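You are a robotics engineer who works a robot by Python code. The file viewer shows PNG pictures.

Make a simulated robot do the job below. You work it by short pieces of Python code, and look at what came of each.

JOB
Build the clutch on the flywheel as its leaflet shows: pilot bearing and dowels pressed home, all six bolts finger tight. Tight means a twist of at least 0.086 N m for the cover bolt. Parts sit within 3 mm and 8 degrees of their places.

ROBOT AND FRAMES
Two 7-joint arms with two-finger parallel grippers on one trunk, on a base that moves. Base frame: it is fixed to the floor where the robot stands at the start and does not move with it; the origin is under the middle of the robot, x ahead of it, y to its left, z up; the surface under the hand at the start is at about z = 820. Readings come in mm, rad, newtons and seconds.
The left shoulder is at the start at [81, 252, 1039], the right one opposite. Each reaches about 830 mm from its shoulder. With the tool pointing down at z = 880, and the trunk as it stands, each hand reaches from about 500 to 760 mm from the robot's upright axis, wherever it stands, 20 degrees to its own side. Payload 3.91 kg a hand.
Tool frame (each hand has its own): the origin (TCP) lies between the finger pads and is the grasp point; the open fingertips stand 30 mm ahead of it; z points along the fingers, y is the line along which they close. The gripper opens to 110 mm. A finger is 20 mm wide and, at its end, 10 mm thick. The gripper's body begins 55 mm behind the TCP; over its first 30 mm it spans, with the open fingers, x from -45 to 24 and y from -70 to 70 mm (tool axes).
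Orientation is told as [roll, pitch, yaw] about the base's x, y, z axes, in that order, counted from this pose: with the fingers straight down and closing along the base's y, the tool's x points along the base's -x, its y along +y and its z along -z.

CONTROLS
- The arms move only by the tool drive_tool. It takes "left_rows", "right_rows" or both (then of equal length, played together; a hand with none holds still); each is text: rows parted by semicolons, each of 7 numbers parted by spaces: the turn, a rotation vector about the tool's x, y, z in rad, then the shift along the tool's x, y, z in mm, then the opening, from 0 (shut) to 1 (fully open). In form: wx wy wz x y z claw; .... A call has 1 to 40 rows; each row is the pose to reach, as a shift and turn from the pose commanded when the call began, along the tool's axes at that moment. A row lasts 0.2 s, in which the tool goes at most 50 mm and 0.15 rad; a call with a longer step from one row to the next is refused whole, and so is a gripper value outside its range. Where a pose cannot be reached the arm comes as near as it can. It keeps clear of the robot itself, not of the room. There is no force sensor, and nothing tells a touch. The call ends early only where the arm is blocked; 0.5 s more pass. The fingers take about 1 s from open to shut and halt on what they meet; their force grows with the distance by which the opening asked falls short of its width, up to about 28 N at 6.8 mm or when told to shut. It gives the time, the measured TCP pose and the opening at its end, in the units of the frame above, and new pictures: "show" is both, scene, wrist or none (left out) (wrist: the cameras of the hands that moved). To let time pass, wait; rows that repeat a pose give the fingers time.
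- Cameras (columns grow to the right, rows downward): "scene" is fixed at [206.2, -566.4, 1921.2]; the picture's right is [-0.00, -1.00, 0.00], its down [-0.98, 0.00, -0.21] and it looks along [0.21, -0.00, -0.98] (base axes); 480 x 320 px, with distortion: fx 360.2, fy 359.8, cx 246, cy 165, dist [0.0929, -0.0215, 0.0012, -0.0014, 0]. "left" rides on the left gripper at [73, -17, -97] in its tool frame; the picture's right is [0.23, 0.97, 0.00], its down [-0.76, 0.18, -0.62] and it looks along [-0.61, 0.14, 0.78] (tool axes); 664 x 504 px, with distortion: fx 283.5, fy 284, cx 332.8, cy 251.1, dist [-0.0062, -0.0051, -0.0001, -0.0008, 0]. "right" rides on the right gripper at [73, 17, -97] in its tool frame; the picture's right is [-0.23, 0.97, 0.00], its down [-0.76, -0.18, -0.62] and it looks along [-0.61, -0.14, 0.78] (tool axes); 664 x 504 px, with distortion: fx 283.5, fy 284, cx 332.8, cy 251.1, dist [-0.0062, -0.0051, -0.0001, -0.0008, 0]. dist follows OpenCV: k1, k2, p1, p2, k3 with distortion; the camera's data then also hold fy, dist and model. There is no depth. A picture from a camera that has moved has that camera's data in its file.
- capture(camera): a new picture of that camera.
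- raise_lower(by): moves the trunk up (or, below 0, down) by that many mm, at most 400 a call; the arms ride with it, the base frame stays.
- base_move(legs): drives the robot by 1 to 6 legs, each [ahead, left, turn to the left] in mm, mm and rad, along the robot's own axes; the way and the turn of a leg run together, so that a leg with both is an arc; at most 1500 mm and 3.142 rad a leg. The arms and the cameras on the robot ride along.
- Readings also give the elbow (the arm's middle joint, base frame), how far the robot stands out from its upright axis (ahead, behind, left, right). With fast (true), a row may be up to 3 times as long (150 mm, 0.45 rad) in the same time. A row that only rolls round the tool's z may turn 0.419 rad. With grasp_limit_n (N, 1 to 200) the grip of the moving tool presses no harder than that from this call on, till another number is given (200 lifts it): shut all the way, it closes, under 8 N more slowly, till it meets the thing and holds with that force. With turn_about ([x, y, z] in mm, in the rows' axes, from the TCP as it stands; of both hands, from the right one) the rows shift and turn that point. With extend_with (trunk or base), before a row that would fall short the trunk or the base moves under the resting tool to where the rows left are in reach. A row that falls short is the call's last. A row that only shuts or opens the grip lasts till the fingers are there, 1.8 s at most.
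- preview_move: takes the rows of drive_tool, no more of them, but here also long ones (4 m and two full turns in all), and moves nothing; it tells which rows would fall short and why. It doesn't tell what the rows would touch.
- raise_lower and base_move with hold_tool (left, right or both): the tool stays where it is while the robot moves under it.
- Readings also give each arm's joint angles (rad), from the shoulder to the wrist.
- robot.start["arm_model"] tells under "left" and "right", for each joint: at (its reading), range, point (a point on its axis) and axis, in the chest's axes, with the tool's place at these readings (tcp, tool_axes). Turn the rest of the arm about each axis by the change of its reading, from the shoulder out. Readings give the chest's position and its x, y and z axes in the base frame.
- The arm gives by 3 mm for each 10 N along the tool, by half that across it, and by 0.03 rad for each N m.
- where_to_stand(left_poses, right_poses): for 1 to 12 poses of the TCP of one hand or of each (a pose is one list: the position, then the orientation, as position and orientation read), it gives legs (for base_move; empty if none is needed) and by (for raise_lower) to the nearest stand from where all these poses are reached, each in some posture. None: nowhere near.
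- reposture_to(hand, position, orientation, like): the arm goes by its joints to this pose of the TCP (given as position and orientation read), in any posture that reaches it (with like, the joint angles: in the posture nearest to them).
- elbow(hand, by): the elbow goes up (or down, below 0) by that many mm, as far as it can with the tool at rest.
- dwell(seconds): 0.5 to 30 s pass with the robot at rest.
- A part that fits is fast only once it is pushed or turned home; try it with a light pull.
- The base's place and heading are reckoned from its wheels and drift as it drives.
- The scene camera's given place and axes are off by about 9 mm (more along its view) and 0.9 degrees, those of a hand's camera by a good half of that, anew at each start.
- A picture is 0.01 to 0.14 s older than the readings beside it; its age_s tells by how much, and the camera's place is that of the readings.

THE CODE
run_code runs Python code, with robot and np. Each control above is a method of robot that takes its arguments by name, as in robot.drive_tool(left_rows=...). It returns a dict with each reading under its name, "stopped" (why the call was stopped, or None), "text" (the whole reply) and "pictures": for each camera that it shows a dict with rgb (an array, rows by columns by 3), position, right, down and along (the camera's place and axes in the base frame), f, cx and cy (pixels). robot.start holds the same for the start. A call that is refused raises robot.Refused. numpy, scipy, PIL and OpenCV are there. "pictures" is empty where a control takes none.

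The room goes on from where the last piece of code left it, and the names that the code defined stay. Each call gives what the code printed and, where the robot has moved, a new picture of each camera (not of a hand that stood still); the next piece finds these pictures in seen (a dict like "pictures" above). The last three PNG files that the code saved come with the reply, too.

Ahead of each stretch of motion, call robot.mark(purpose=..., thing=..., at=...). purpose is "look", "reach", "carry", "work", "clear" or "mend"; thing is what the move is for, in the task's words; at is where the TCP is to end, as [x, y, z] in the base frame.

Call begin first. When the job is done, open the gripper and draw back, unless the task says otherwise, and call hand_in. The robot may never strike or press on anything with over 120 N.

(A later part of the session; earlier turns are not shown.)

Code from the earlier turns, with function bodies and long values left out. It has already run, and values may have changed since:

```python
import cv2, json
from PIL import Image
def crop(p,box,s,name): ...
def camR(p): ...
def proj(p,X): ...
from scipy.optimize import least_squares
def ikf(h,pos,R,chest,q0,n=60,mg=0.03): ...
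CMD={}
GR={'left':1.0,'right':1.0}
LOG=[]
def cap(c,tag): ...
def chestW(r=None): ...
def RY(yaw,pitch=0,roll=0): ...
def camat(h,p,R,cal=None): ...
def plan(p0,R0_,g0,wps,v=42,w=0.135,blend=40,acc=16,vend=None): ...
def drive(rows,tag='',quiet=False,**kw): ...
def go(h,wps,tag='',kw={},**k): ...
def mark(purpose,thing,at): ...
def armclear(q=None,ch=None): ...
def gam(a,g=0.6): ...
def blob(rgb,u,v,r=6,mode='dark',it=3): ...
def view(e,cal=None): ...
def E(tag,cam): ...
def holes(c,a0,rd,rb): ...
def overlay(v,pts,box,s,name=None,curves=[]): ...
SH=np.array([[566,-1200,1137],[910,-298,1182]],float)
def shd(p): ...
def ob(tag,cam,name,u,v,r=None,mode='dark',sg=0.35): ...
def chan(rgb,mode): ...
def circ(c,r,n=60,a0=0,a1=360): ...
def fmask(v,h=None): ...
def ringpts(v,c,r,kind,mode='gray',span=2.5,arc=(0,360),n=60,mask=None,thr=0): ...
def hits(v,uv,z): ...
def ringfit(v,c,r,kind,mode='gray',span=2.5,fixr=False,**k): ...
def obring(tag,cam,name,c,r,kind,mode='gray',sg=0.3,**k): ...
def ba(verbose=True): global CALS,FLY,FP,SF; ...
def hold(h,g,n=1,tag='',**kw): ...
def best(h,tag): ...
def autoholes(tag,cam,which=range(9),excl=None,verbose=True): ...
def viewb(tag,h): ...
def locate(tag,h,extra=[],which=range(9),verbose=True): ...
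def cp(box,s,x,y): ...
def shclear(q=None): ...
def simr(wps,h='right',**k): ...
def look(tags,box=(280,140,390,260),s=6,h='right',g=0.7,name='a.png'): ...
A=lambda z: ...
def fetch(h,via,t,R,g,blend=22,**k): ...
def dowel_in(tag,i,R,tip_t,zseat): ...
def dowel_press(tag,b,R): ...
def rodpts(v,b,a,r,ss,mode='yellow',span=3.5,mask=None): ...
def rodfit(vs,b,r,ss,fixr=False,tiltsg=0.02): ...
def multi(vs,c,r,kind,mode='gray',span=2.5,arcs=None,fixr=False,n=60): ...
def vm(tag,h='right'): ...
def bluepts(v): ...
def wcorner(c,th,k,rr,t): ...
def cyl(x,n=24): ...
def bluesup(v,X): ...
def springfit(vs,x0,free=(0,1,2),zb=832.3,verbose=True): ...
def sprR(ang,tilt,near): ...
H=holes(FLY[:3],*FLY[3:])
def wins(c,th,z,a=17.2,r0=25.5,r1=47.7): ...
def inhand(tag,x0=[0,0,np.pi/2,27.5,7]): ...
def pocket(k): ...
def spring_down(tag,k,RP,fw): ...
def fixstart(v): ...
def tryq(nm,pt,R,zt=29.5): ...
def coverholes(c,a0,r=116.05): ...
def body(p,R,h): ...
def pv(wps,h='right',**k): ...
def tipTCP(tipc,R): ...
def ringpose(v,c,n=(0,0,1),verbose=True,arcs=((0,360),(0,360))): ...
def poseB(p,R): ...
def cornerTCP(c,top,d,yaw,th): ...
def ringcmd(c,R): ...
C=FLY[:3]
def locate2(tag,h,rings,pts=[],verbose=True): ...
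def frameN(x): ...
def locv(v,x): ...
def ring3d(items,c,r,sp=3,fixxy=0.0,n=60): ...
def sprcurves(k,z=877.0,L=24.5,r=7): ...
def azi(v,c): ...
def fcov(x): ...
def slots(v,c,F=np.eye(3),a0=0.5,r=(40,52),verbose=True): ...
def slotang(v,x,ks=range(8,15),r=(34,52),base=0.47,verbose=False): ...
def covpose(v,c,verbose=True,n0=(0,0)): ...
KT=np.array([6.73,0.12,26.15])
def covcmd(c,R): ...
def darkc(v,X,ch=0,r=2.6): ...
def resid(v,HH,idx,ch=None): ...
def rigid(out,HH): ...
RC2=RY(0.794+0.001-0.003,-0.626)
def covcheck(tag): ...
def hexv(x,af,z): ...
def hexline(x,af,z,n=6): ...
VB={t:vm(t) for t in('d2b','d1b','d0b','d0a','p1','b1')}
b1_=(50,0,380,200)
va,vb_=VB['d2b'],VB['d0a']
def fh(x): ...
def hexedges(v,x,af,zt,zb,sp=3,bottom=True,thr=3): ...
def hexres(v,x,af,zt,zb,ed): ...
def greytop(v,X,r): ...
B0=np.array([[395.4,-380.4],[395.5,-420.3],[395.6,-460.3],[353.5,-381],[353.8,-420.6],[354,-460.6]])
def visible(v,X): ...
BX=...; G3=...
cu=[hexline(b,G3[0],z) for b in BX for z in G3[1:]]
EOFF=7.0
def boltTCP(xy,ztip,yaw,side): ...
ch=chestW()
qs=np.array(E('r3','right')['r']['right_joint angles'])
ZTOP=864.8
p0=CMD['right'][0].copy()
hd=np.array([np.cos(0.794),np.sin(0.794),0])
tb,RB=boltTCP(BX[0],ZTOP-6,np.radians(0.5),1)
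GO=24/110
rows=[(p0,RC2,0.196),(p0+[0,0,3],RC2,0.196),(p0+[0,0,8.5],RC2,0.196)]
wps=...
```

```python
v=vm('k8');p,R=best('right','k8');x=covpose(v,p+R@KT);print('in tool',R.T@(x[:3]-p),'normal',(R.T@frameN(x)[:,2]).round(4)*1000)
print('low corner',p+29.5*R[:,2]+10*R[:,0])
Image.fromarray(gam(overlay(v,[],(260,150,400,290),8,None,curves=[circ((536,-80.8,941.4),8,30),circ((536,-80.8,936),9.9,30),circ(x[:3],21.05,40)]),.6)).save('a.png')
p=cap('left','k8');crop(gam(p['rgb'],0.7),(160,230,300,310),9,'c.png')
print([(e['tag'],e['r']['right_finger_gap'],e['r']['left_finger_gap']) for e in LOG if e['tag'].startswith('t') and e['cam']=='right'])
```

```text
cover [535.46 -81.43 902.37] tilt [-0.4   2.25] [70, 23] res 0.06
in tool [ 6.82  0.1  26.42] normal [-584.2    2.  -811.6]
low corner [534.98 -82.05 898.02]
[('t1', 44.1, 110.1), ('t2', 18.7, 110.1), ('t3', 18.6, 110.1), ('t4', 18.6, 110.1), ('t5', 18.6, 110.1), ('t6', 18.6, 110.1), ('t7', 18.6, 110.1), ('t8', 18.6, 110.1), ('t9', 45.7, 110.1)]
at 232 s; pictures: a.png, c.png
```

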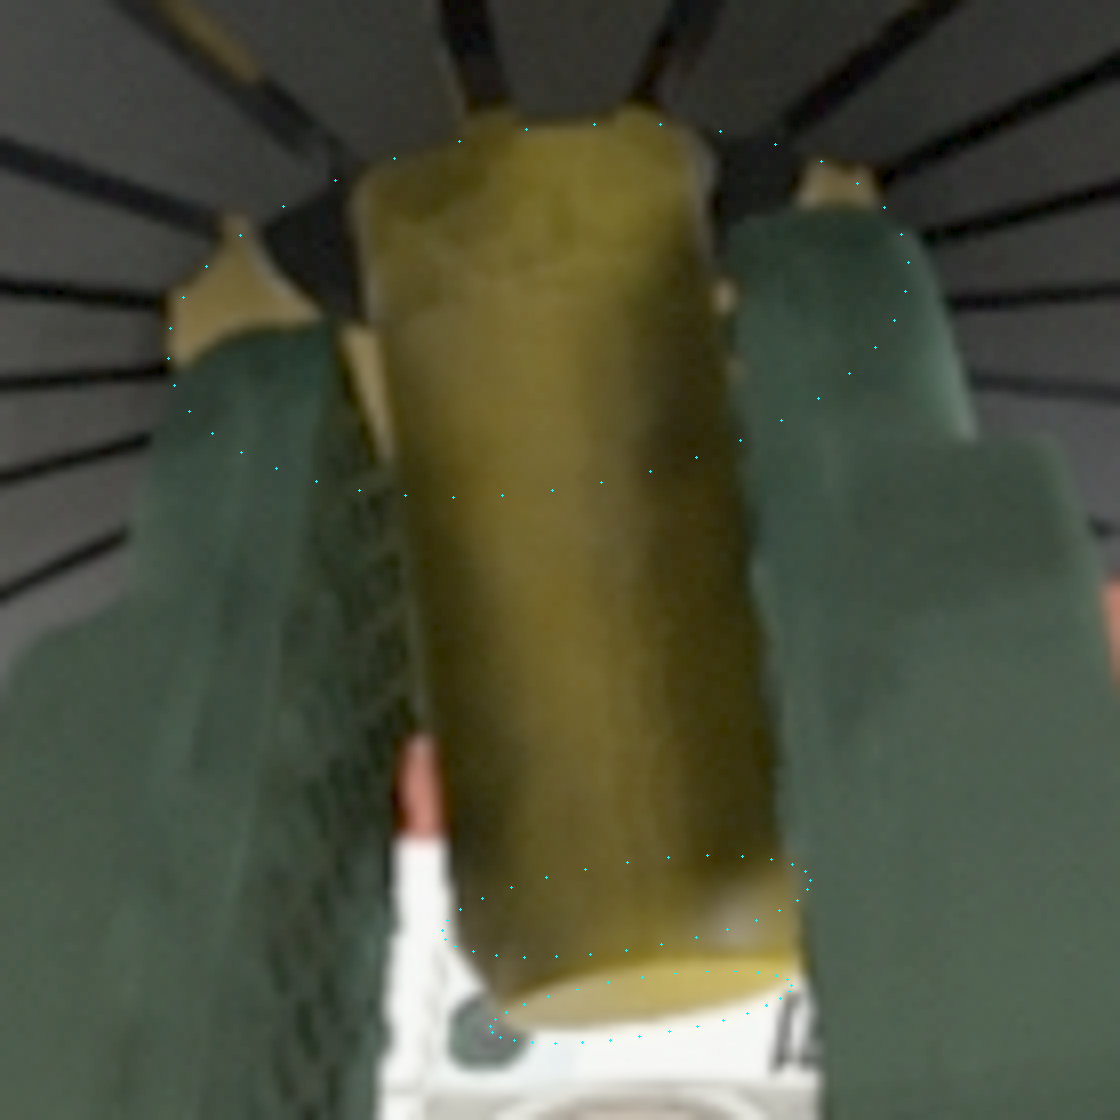

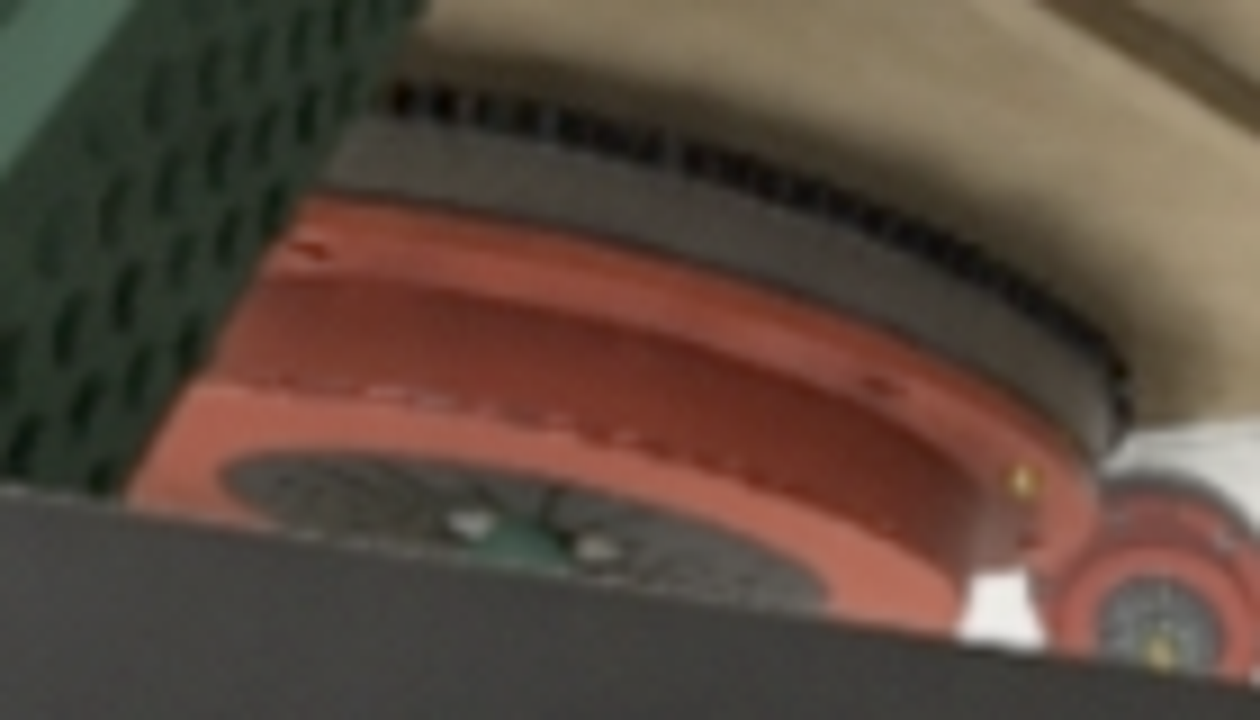

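```python
p1=CMD['right'][0].copy()
mark('mend','cover',p1+[0,0,-4.5])
b=p1+[0,0,-4.5]
r=drive({'right':[(p1+[0,0,-2.5],RC2,0.196),(b,RC2,0.196),(b,RC2,0.184)]})
cap('right','k9');v=vm('k9');p,R=best('right','k9');x=covpose(v,[535.6,-81,899]);print('in tool',R.T@(x[:3]-p),'low corner',p+29.5*R[:,2]+10*R[:,0])
Image.fromarray(gam(overlay(v,[],(260,150,400,290),8,None,curves=[circ((536,-80.8,941.4),8,30),circ((536,-80.8,936),9.9,30),circ(x[:3],21.05,40)]),.6)).save('a.png')
```

```text
right t 233.7 pos [528.33 -87.91 927.2 ] rpy [-0.002, -0.63, 0.793] gap 19.6 dev [-0.03  0.5  -0.03] [0.002, -0.004, -0.0] q [2.196, 0.737, -1.491, 2.061, -1.836, 1.115, -2.539]
cover [535.49 -80.15 898.76] tilt [2.05 4.12] [70, 13] res 0.05
in tool [ 7.92  0.05 29.47] low corner [534.36 -81.37 897.5 ]
at 234 s; pictures: scene, a.png
```

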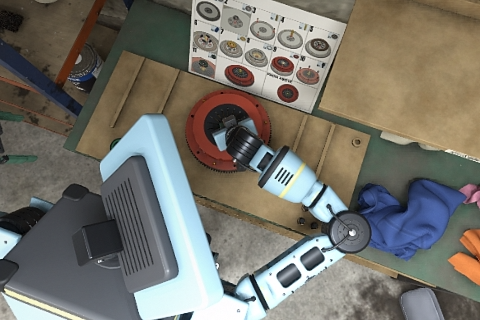

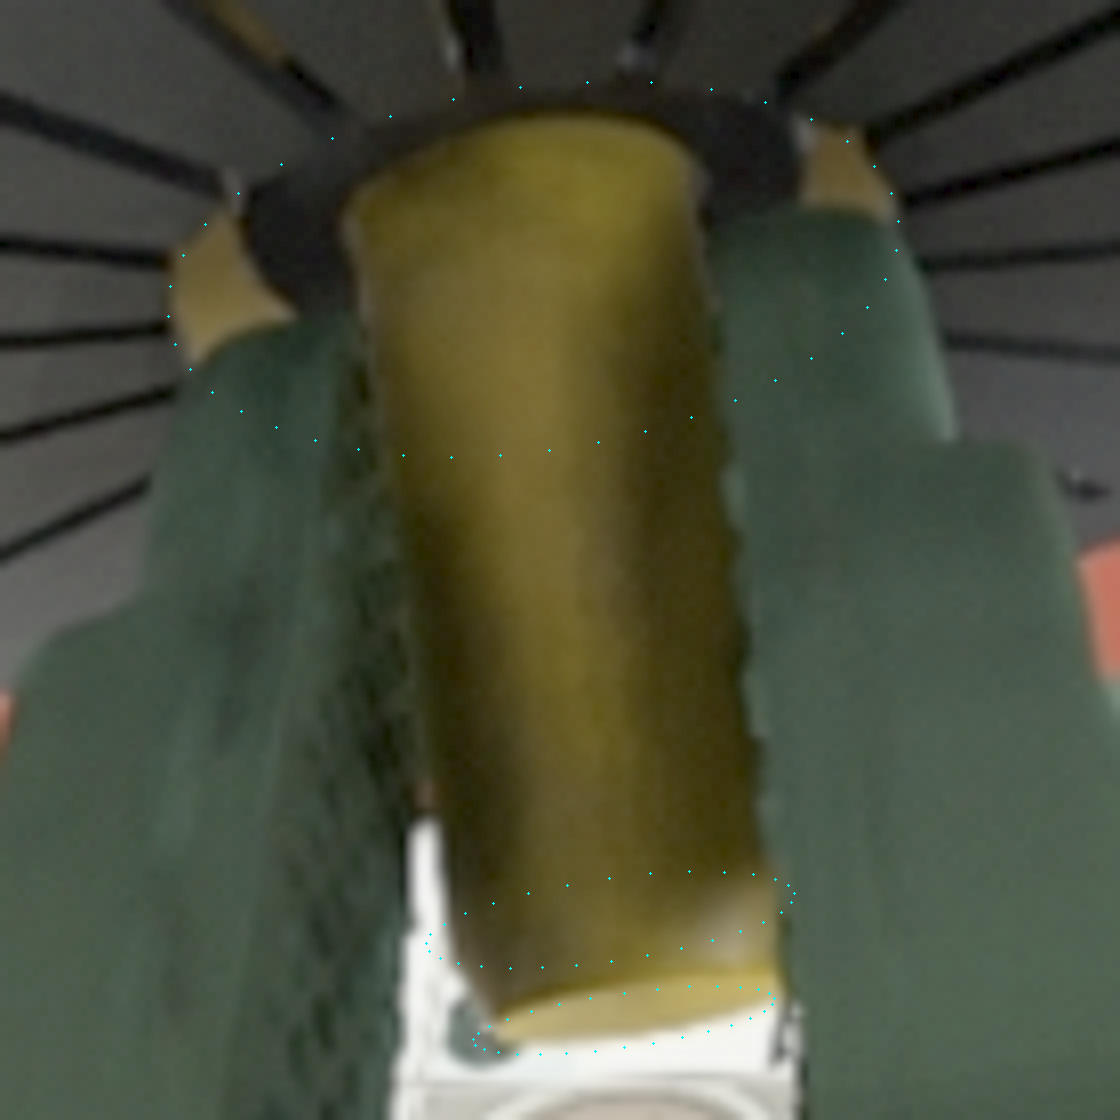

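```python
p1=CMD['right'][0].copy()
mark('clear','cover',p1+[0,0,20]-36*hd)
drive({'right':[(p1+[0,0,2.5],RC2,0.184),(p1+[0,0,4.5],RC2,0.184),(p1+[0,0,4.5],RC2,0.28)]})
mark('reach','cover bolt',tb)
wps=[(CMD['right'][0]+[0,0,16]-36*hd,RC2,0.3,22),((430,-250,950),RY(0.35,-0.25),GO),(tb+[0,4,42],RB,GO),(tb+[0,0,20],RB,GO,16)]
r=go('right',wps,blend=16)
p=cap('right','n1a');crop(gam(p['rgb'],.6),(130,0,530,300),3.4,'a.png')
p=cap('scene','n1a');crop(gam(p['rgb'],0.7),(175,75,285,180),9,'b.png')
p=cap('left','n1a');crop(gam(p['rgb'],0.7),(160,230,300,310),9,'c.png')
```

```text
right t 234.5 pos [528.88 -87.38 932.7 ] rpy [-0.002, -0.628, 0.796] gap 30.4 dev [0.52 1.03 0.97] [0.0, -0.003, 0.003] q [2.203, 0.733, -1.485, 2.058, -1.822, 1.126, -2.545]
right t 237.3 pos [ 388.94 -379.19  907.8 ] rpy [0.003, 0.002, 0.008] gap 23.9 dev [ 0.18  0.96 -0.5 ] [0.003, 0.002, -0.001] q [2.309, 1.422, -1.524, 2.227, -1.429, 1.71, -2.335]
at 237 s; pictures: scene, right, a.png, b.png, c.png
```

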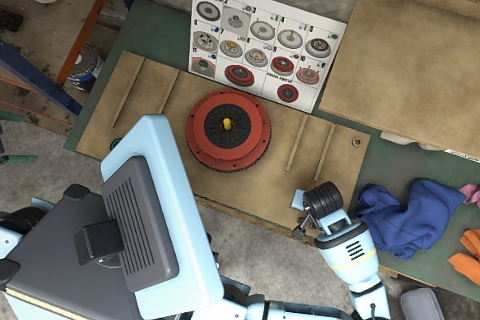

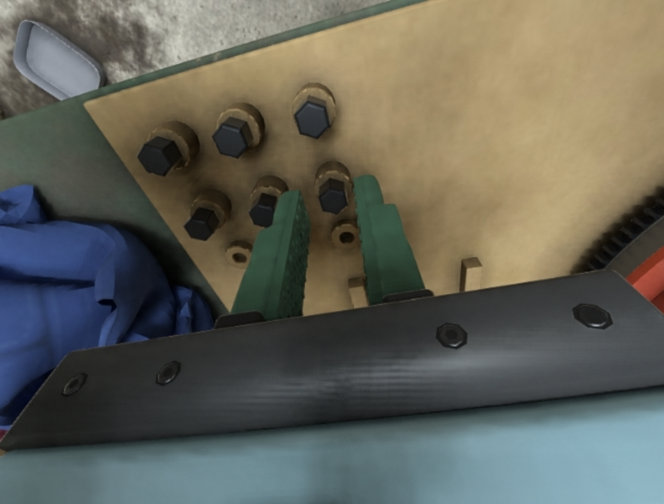

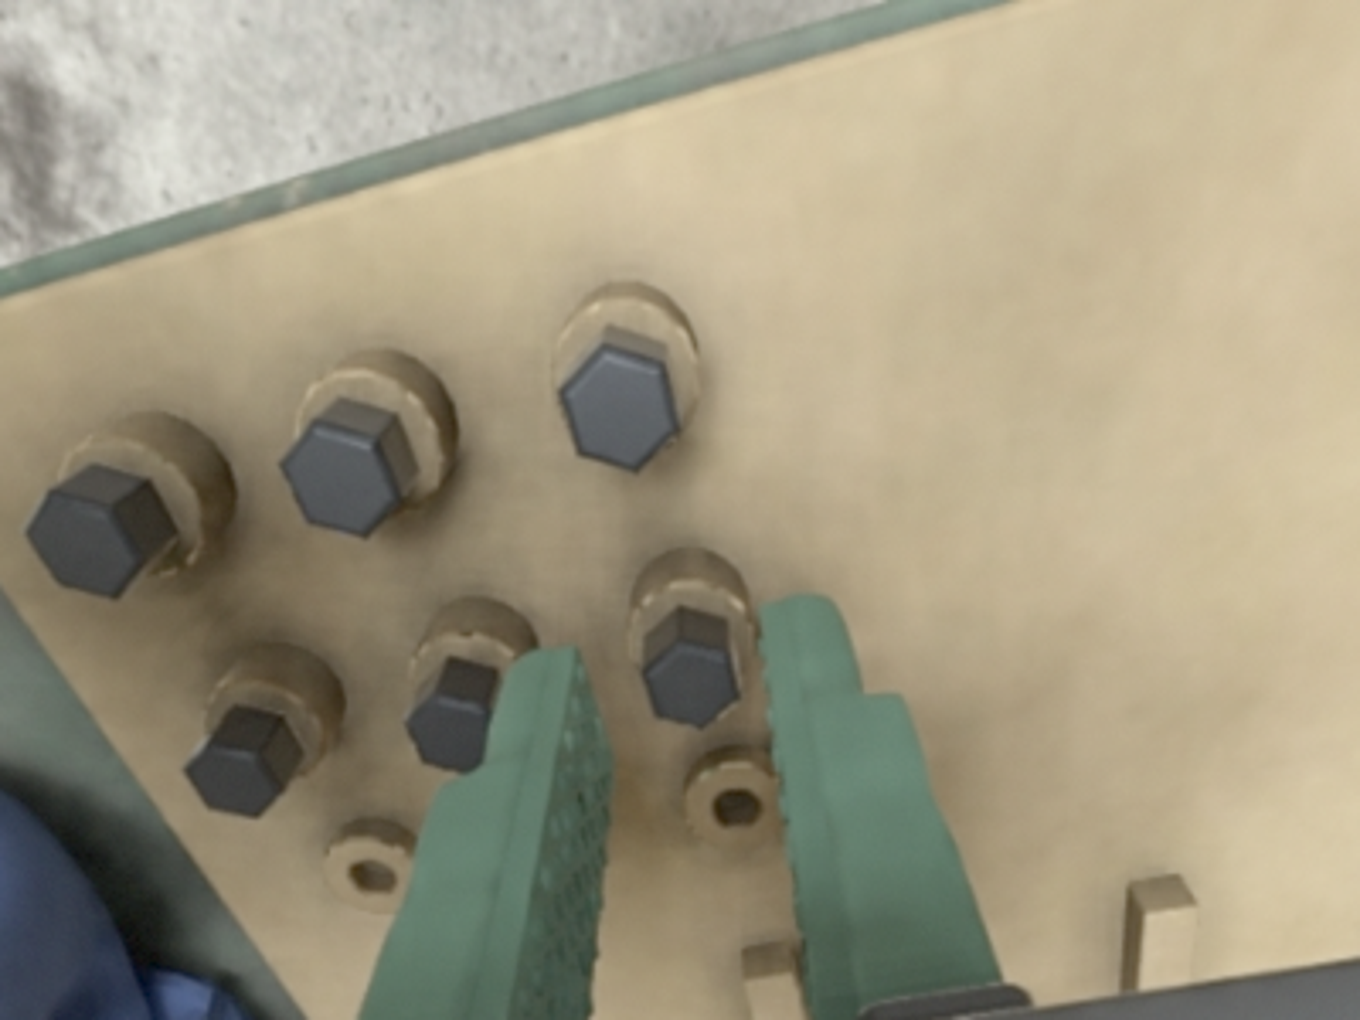

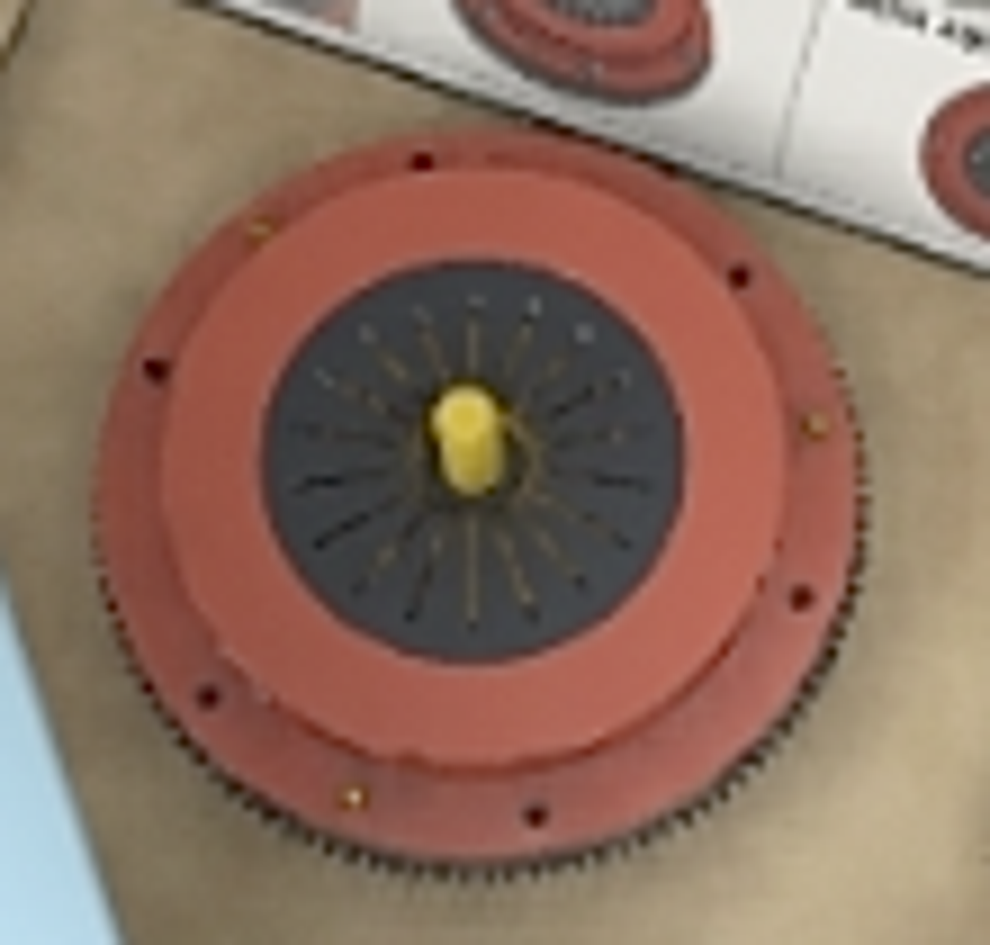

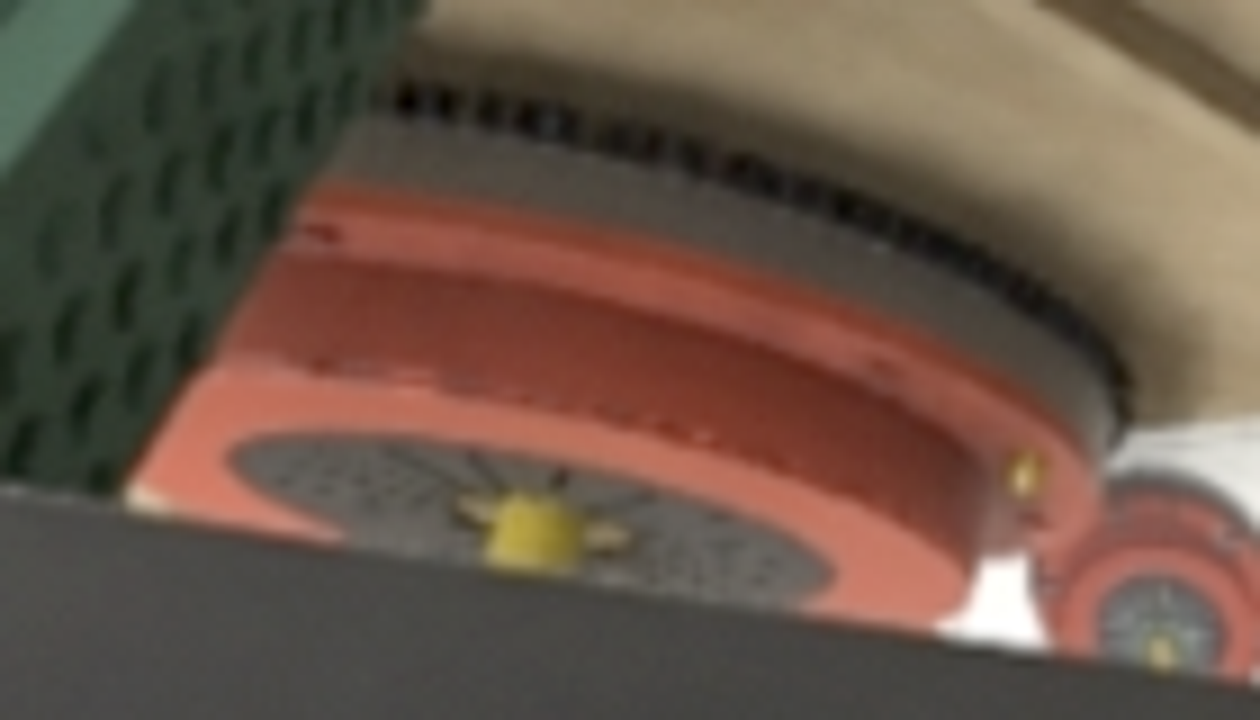

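```python
def hexfit(v,x0,zt,zb=None,af=14.0,sp=3,bottom=True,freez=False,verbose=True):
    x=np.array(x0,float);zb=zt-12.9 if zb is None else zb;dz=0.0
    for it in range(4):
        ed=hexedges(v,x,af,zt+dz,zb+dz,sp=sp if it<2 else 1.8,bottom=bottom)
        s=least_squares(lambda y:np.r_[hexres(v,y[:3],af,zt+y[3],zb+y[3],ed),y[3]*(0.02 if freez else 100)],np.r_[x,dz],loss='cauchy',f_scale=0.5,x_scale=[1,1,.1,1]);x=s.x[:3];dz=s.x[3]
    if verbose: print('hex',x[:2],'ang %.1f'%np.degrees(x[2]),'dz %.2f'%dz,len(ed),'res %.2f'%np.median(np.abs(s.fun)))
    return x,zt+dz
VB['n1a']=vm('n1a')
# joint refit, each view with its own small shift
names=list(VB)
for it in range(3):
    if it==0: SH=np.zeros((len(names),3))
    def sv(t,SH): q=dict(VB[t]);q['position']=q['position']+SH[names.index(t)];return q
    ED={(t,i):hexedges(sv(t,SH),BX[i],*G3,sp=3 if it<1 else 2) for t in names for i in range(6) if visible(VB[t],np.r_[BX[i,:2],860])}
    def f(y):
        S=y[21:].reshape(-1,3);return np.concatenate([hexres(sv(t,S),y[3+3*i:6+3*i],*y[:3],e) for (t,i),e in ED.items() if e]+[y[21:]*0.9])
    s=least_squares(f,np.r_[G3,BX.ravel(),SH.ravel()],loss='cauchy',f_scale=0.6);G3=s.x[:3];BX=s.x[3:21].reshape(6,3);SH=s.x[21:].reshape(-1,3)
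print(G3,'res %.2f'%np.median(np.abs(s.fun)));print(np.c_[BX[:,:2],np.degrees(BX[:,2])]);print(dict(zip(names,SH.round(2))))
v=VB['n1a'];x,z=hexfit(v,BX[0],G3[1],G3[2])
Image.fromarray(gam(overlay(v,[],(130,70,380,260),5.5,None,curves=[hexline(b,14,z) for b in BX for z in G3[1:]]+[hexline(x,14,G3[1],10)]),.6)).save('a.png')
p,R=best('right','n1a');print(p-CMD['right'][0],'bolt in tool',R.T@(np.r_[x[:2],G3[1]]-p))
```

```text
[ 14.26 863.43 850.61] res 0.24
[[ 396.03 -380.35   30.66]
 [ 396.46 -420.16   31.49]
 [ 396.87 -460.13   31.16]
 [ 354.21 -380.67   30.98]
 [ 354.67 -420.67   30.61]
 [ 354.99 -460.61   30.11]]
{'d2b': array([-0.34,  0.94, -0.21]), 'd1b': array([-0.04, -0.61,  0.14]), 'd0b': array([ 0.26, -0.15, -0.07]), 'd0a': array([0.04, 0.08, 0.05]), 'p1': array([ 0.15, -0.14, -0.7 ]), 'b1': array([0.06, 0.22, 0.08]), 'n1a': array([-0.18,  0.02,  0.67])}
hex [ 395.78 -380.37] ang 31.9 dz -0.00 24 res 0.12
[-0.57  0.34 -1.18] bolt in tool [-7.7  -0.73 43.67]
at 237 s; pictures: a.png
```

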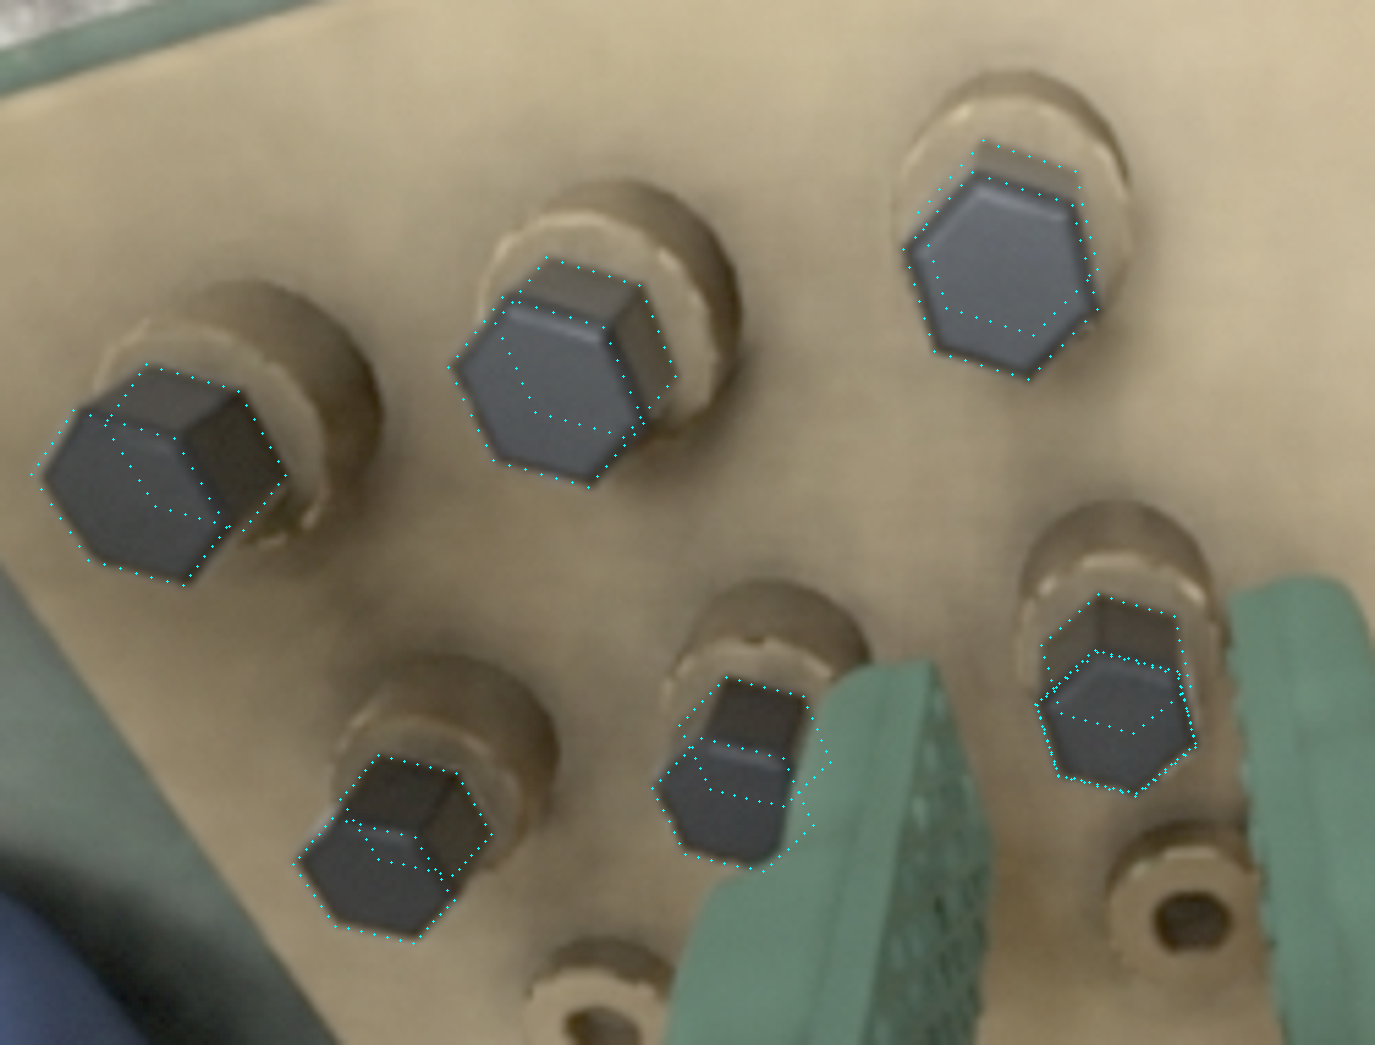

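```python
ZTOP=863.4;HH=12.9;AF=14.2
def pickbolt(i,tag,side,depth=6.5):
    v=vm(tag);x,z=hexfit(v,BX[i],ZTOP,af=AF);p,R=best('right',tag);Rc=CMD['right'][1]
    d=R.T@(np.r_[x[:2],ZTOP]-p)-[-side*EOFF,0,29.5-depth];print('to go',d);d[:2]*=0.75
    t=CMD['right'][0]+Rc@d
    r=fetch('right',[],t,Rc,GO)
    cap('right',tag[:-1]+'b');v=vm(tag[:-1]+'b');p,R=best('right',tag[:-1]+'b')
    return v,p,R,x
v,p,R,x=pickbolt(0,'n1a',1)
x,z=hexfit(v,x,ZTOP,af=AF);BT=R.T@(np.r_[x[:2],ZTOP]-p);print('in tool',BT)
Image.fromarray(gam(overlay(v,[],(280,160,400,260),10,None,curves=[hexline(x,AF,ZTOP),hexline(x,AF,ZTOP-HH)]),.55)).save('a.png')
```

```text
hex [ 395.9  -380.27] ang 31.7 dz -0.00 24 res 0.22
to go [-0.82 -0.63 20.69]
right t 238.6 pos [ 388.59 -381.13  885.5 ] rpy [0.003, 0.0, 0.008] gap 13.6 dev [-0.79 -0.52 -2.11] [0.003, 0.0, -0.001] q [2.26, 1.431, -1.546, 2.236, -1.48, 1.66, -2.342]
hex [ 395.57 -380.  ] ang 33.3 dz -0.00 11 res 0.25
in tool [-6.81  0.49 22.58]
at 239 s; pictures: scene, right, a.png
```

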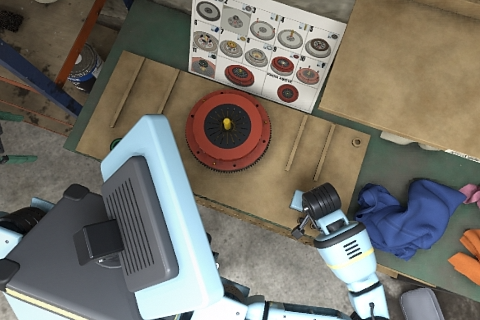

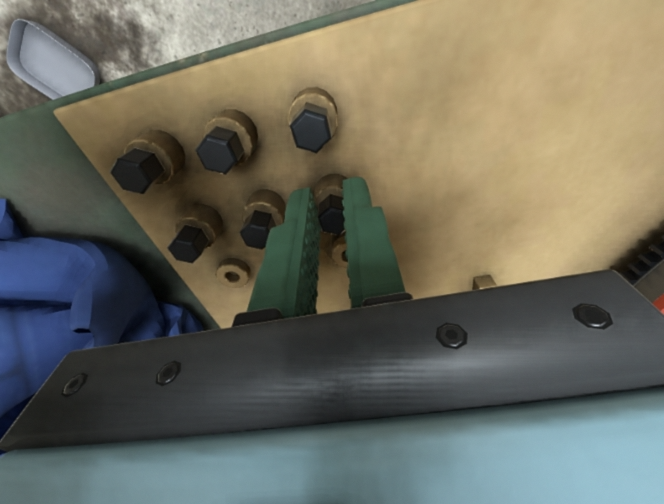

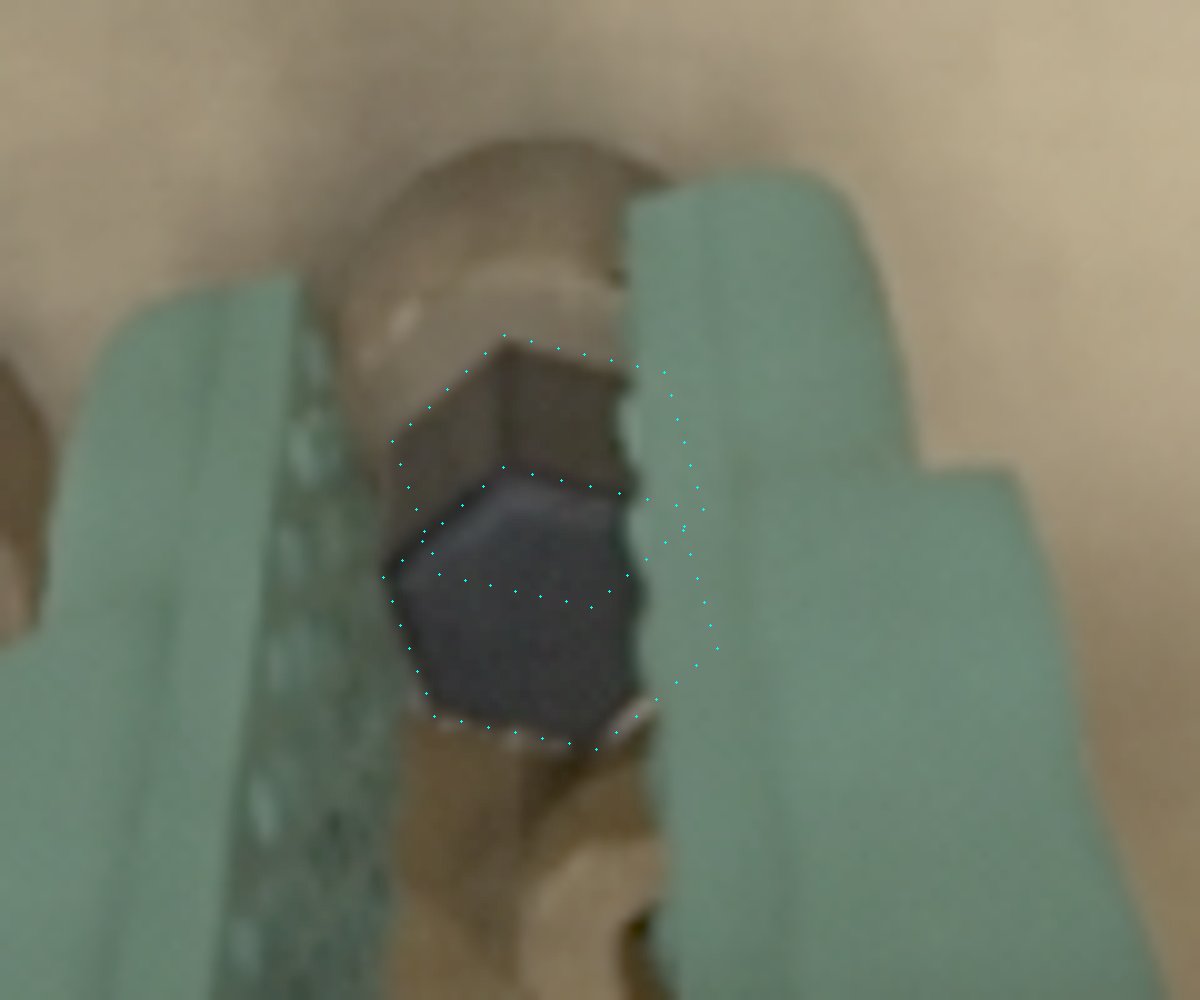

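```python
ZFL=872.0;BL=31.1
def phiof(i): return np.arctan2(*(H[i]-C)[[1,0]])%(2*np.pi)
def boltcmd(xy,ztip,yaw,BT):
    R=RY(yaw);return np.r_[xy[0],xy[1],ztip+BL]-R@BT,R
BT=np.array([-6.8,0,22.6]);hi=3;Y0=phiof(hi)-np.pi;A30=np.radians(30)
t,Rh=boltcmd(H[hi],ZFL+5,Y0+A30,BT)
p0=CMD['right'][0].copy()
wps=[(p0+[0,0,24],RB,0,16),(p0+[4,50,56],RY(0.25),0),(t+[-3,-14,14],Rh,0),(t+[0,0,1],Rh,0,12)]
simr(wps,blend=12)
for p,R,g in plan(*CMD['right'],0,wps,blend=12): print((p+R@(BT+[0,0,BL])).round(0),end=' | ')
mark('carry','cover bolt',t-[0,0,20])
r=go('right',wps,blend=12)
p=cap('right','n1c');Image.fromarray(gam(p['rgb'],0.65)).resize((1328,1008),Image.BICUBIC).save('a.png')
```

```text
rows 13 clear 1203 ikerr 0.2 q [ 2.3   0.68 -1.47  2.08 -1.38  1.68 -2.79] q7 -2.80..-2.34 every row is in reach
[ 396. -381.  845.] | [ 397. -376.  860.] | [ 398. -358.  872.] | [ 400. -332.  887.] | [ 405. -305.  890.] | [ 410. -277.  890.] | [ 415. -250.  890.] | [ 420. -223.  891.] | [ 426. -196.  891.] | [ 430. -172.  891.] | [ 433. -156.  890.] | [ 435. -147.  884.] | [ 436. -140.  878.] | right t 241.7 pos [ 434.01 -145.5   930.3 ] rpy [0.002, 0.0, 1.061] gap 13.6 dev [ 1.12  0.42 -1.4 ] [0.001, 0.002, 0.004] q [2.323, 0.681, -1.497, 2.072, -1.37, 1.662, -2.798]
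at 242 s; pictures: scene, right, a.png
```

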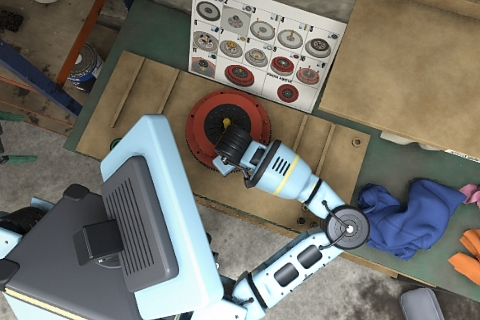

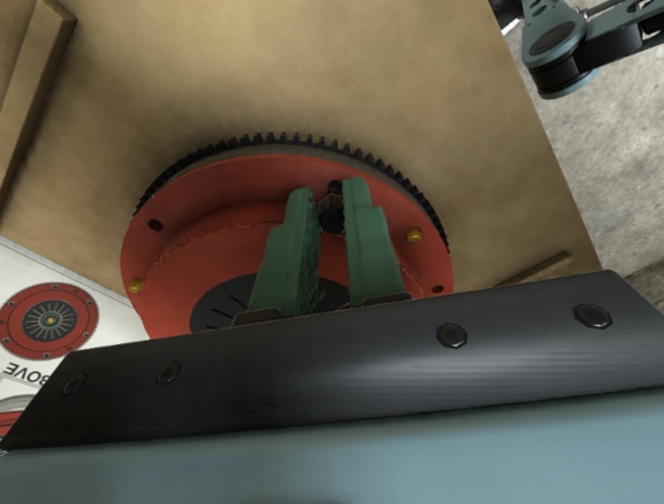

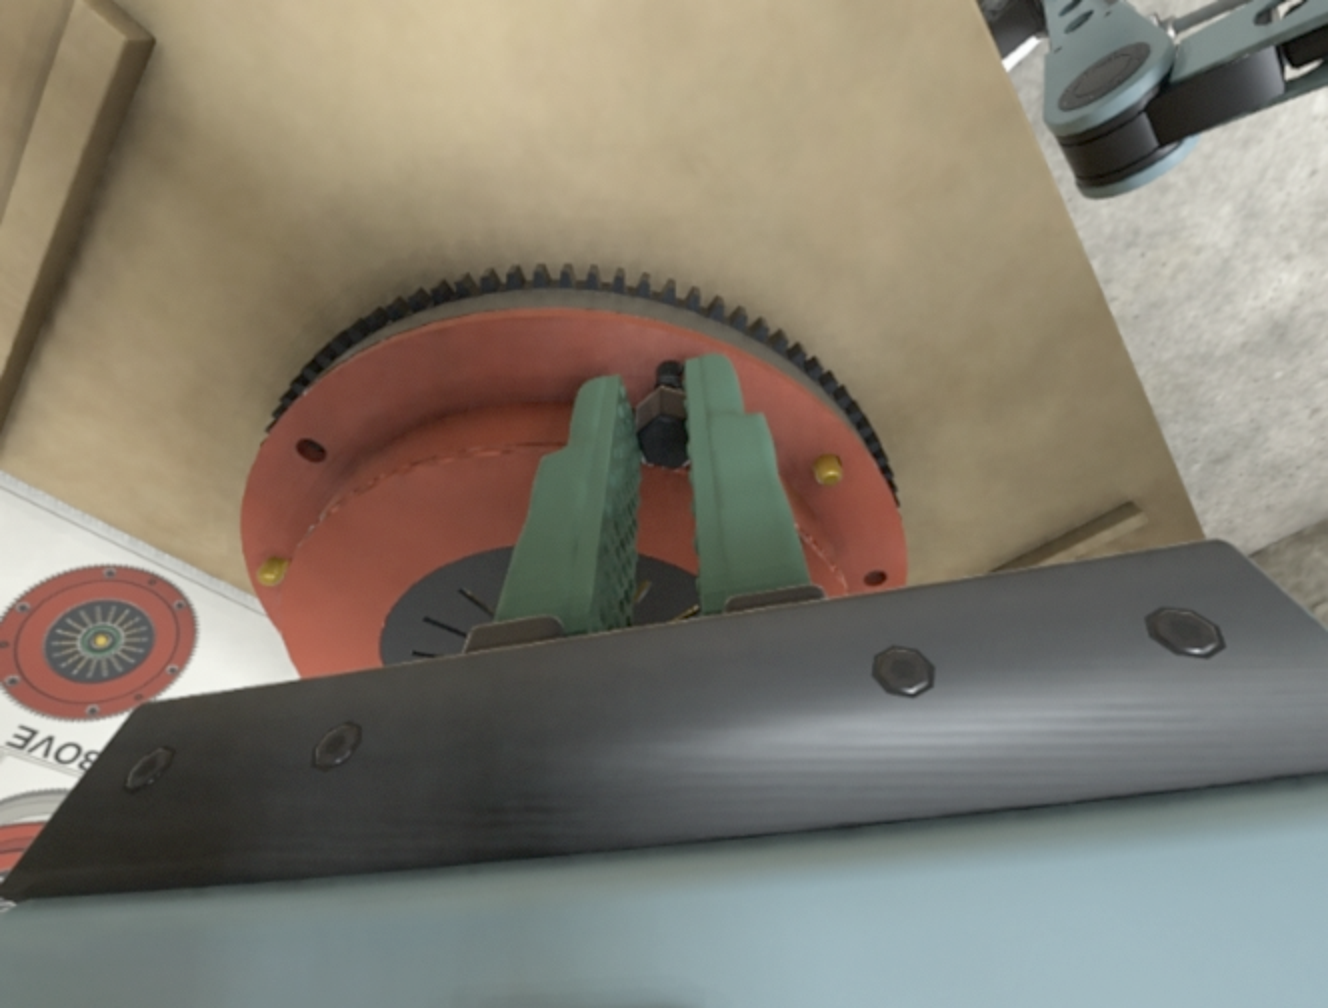

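```python
HF=[np.r_[h[:2],ZFL] for h in H];CF=np.r_[C[:2],ZFL];DONE=set()
def seenC(v,X,m):
    """flange point visible past the drum and the fingers?"""
    Xc=(X-v['position'])@camR(v)
    if Xc[2]<20 or np.hypot(*Xc[:2])/Xc[2]>1.5: return False
    uv=proj(v,X)[0]
    if not(3<uv[0]<660 and 3<uv[1]<500) or m[int(uv[1]),int(uv[0])]: return False
    for f_ in np.linspace(0.05,1,12):
        Q=X+(v['position']-X)*f_*(899-X[2])/(v['position'][2]-X[2])
        if np.hypot(*(Q[:2]-C[:2]))<103.5: return False
    return True
def locateC(tag,skip=(),verbose=True):
    h='right';e=E(tag,h);view(e);dx=np.zeros(6)
    cam=lambda dx:camat(h,e['pose'][0]+dx[:3],cv2.Rodrigues(dx[3:])[0]@e['pose'][1])
    for it in range(2):
        v=cam(dx);v['rgb']=e['p']['rgb'];m=fmask(v,h);pts=[];rg=[]
        for i in range(3,9):
            if i in skip or i in DONE or not all(seenC(v,X,m) for X in circ(HF[i],6,8)): continue
            try: c,r,n,res=ringfit(v,HF[i],4.5,'up','gray',span=2.5,n=24,mask=m)
            except Exception: continue
            if n>=18 and res<0.15 and 3.9<r<5.1: pts.append((HF[i],proj(v,c)[0]))
        def arcpts(c,r,kind,mode,ok):
            o=[ringpts(v,c,r,kind,mode,2.2 if it==0 else 1.4,arc=(a,a+1),n=1,mask=m,thr=3) for a in range(0,360,3) if ok(circ(c,r,1,a,a+1)[0])]
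            o=[u[0] for u in o if len(u)];return np.array(o)
        U1=arcpts(CF,128.0,'down','r',lambda X:seenC(v,X,m))
        def vis2(X):
            Xc=(X-v['position'])@camR(v);return Xc[2]>20 and np.hypot(*Xc[:2])/Xc[2]<1.5
        U2=arcpts(np.r_[C[:2],899.0],70.3,'up','r',vis2)
        def f(dx):
            w=cam(dx);o=[dx/[.6,.6,.6,.0013,.0013,.0013]]
            for X,uv in pts: o.append((proj(w,X)[0]-uv)/0.25)
            if len(U1): o.append((np.hypot(*(hits(w,U1,ZFL)[:,:2]-C[:2]).T)-128.0)/2.0)
            if len(U2): o.append((np.hypot(*(hits(w,U2,899.0)[:,:2]-C[:2]).T)-70.3)/1.2)
            return np.concatenate(o)
        s=least_squares(f,dx,x_scale=[1,1,1,.002,.002,.002],loss='soft_l1');dx=s.x
    e['dx']=dx;p,R=best(h,tag)
    if verbose: print('locateC',tag,len(pts),len(U1),len(U2),'-cmd',p-CMD[h][0],'dx',dx[:3],'hole res',np.round(s.fun[6:6+2*len(pts)]*.25,2))
    return p,R
p,R=locateC('n1c',skip=(3,));v=vm('n1c')
tip=p+R@(BT+[0,0,BL]);print('tip',tip,'- hole',tip-HF[3])
Image.fromarray(gam(overlay(v,[],(305,165,365,245),14,None,curves=[circ(HF[3],4.5,24),circ(tip,3.2,20),circ(tip+[0,0,1],4,20),hexline([tip[0],tip[1],Y0+A30+np.pi/2],AF,tip[2]+BL),hexline([tip[0],tip[1],Y0+A30+np.pi/2],AF,tip[2]+BL-HH)]),.45)).save('a.png')
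crop(gam(v['rgb'],.4),(305,165,365,245),14,'b.png')
Image.fromarray(gam(overlay(v,[np.r_[h[:2],880.4] for h in H[:3]],(100,120,470,340),3.8,None,curves=[circ(h,4.5,12) for h in HF]+[circ(CF,128,180),circ(np.r_[C[:2],899],70.3,120),circ(np.r_[C[:2],899],103,180)]),.6)).save('c.png')
```

```text
locateC n1c 1 54 23 -cmd [ 1.27 -0.55 -1.46] dx [ 1.18 -0.06  0.23] hole res [-0.02 -0.24]
tip [ 437.37 -140.49  876.54] - hole [ 1.14 -0.49  4.54]
at 242 s; pictures: a.png, b.png, c.png
```

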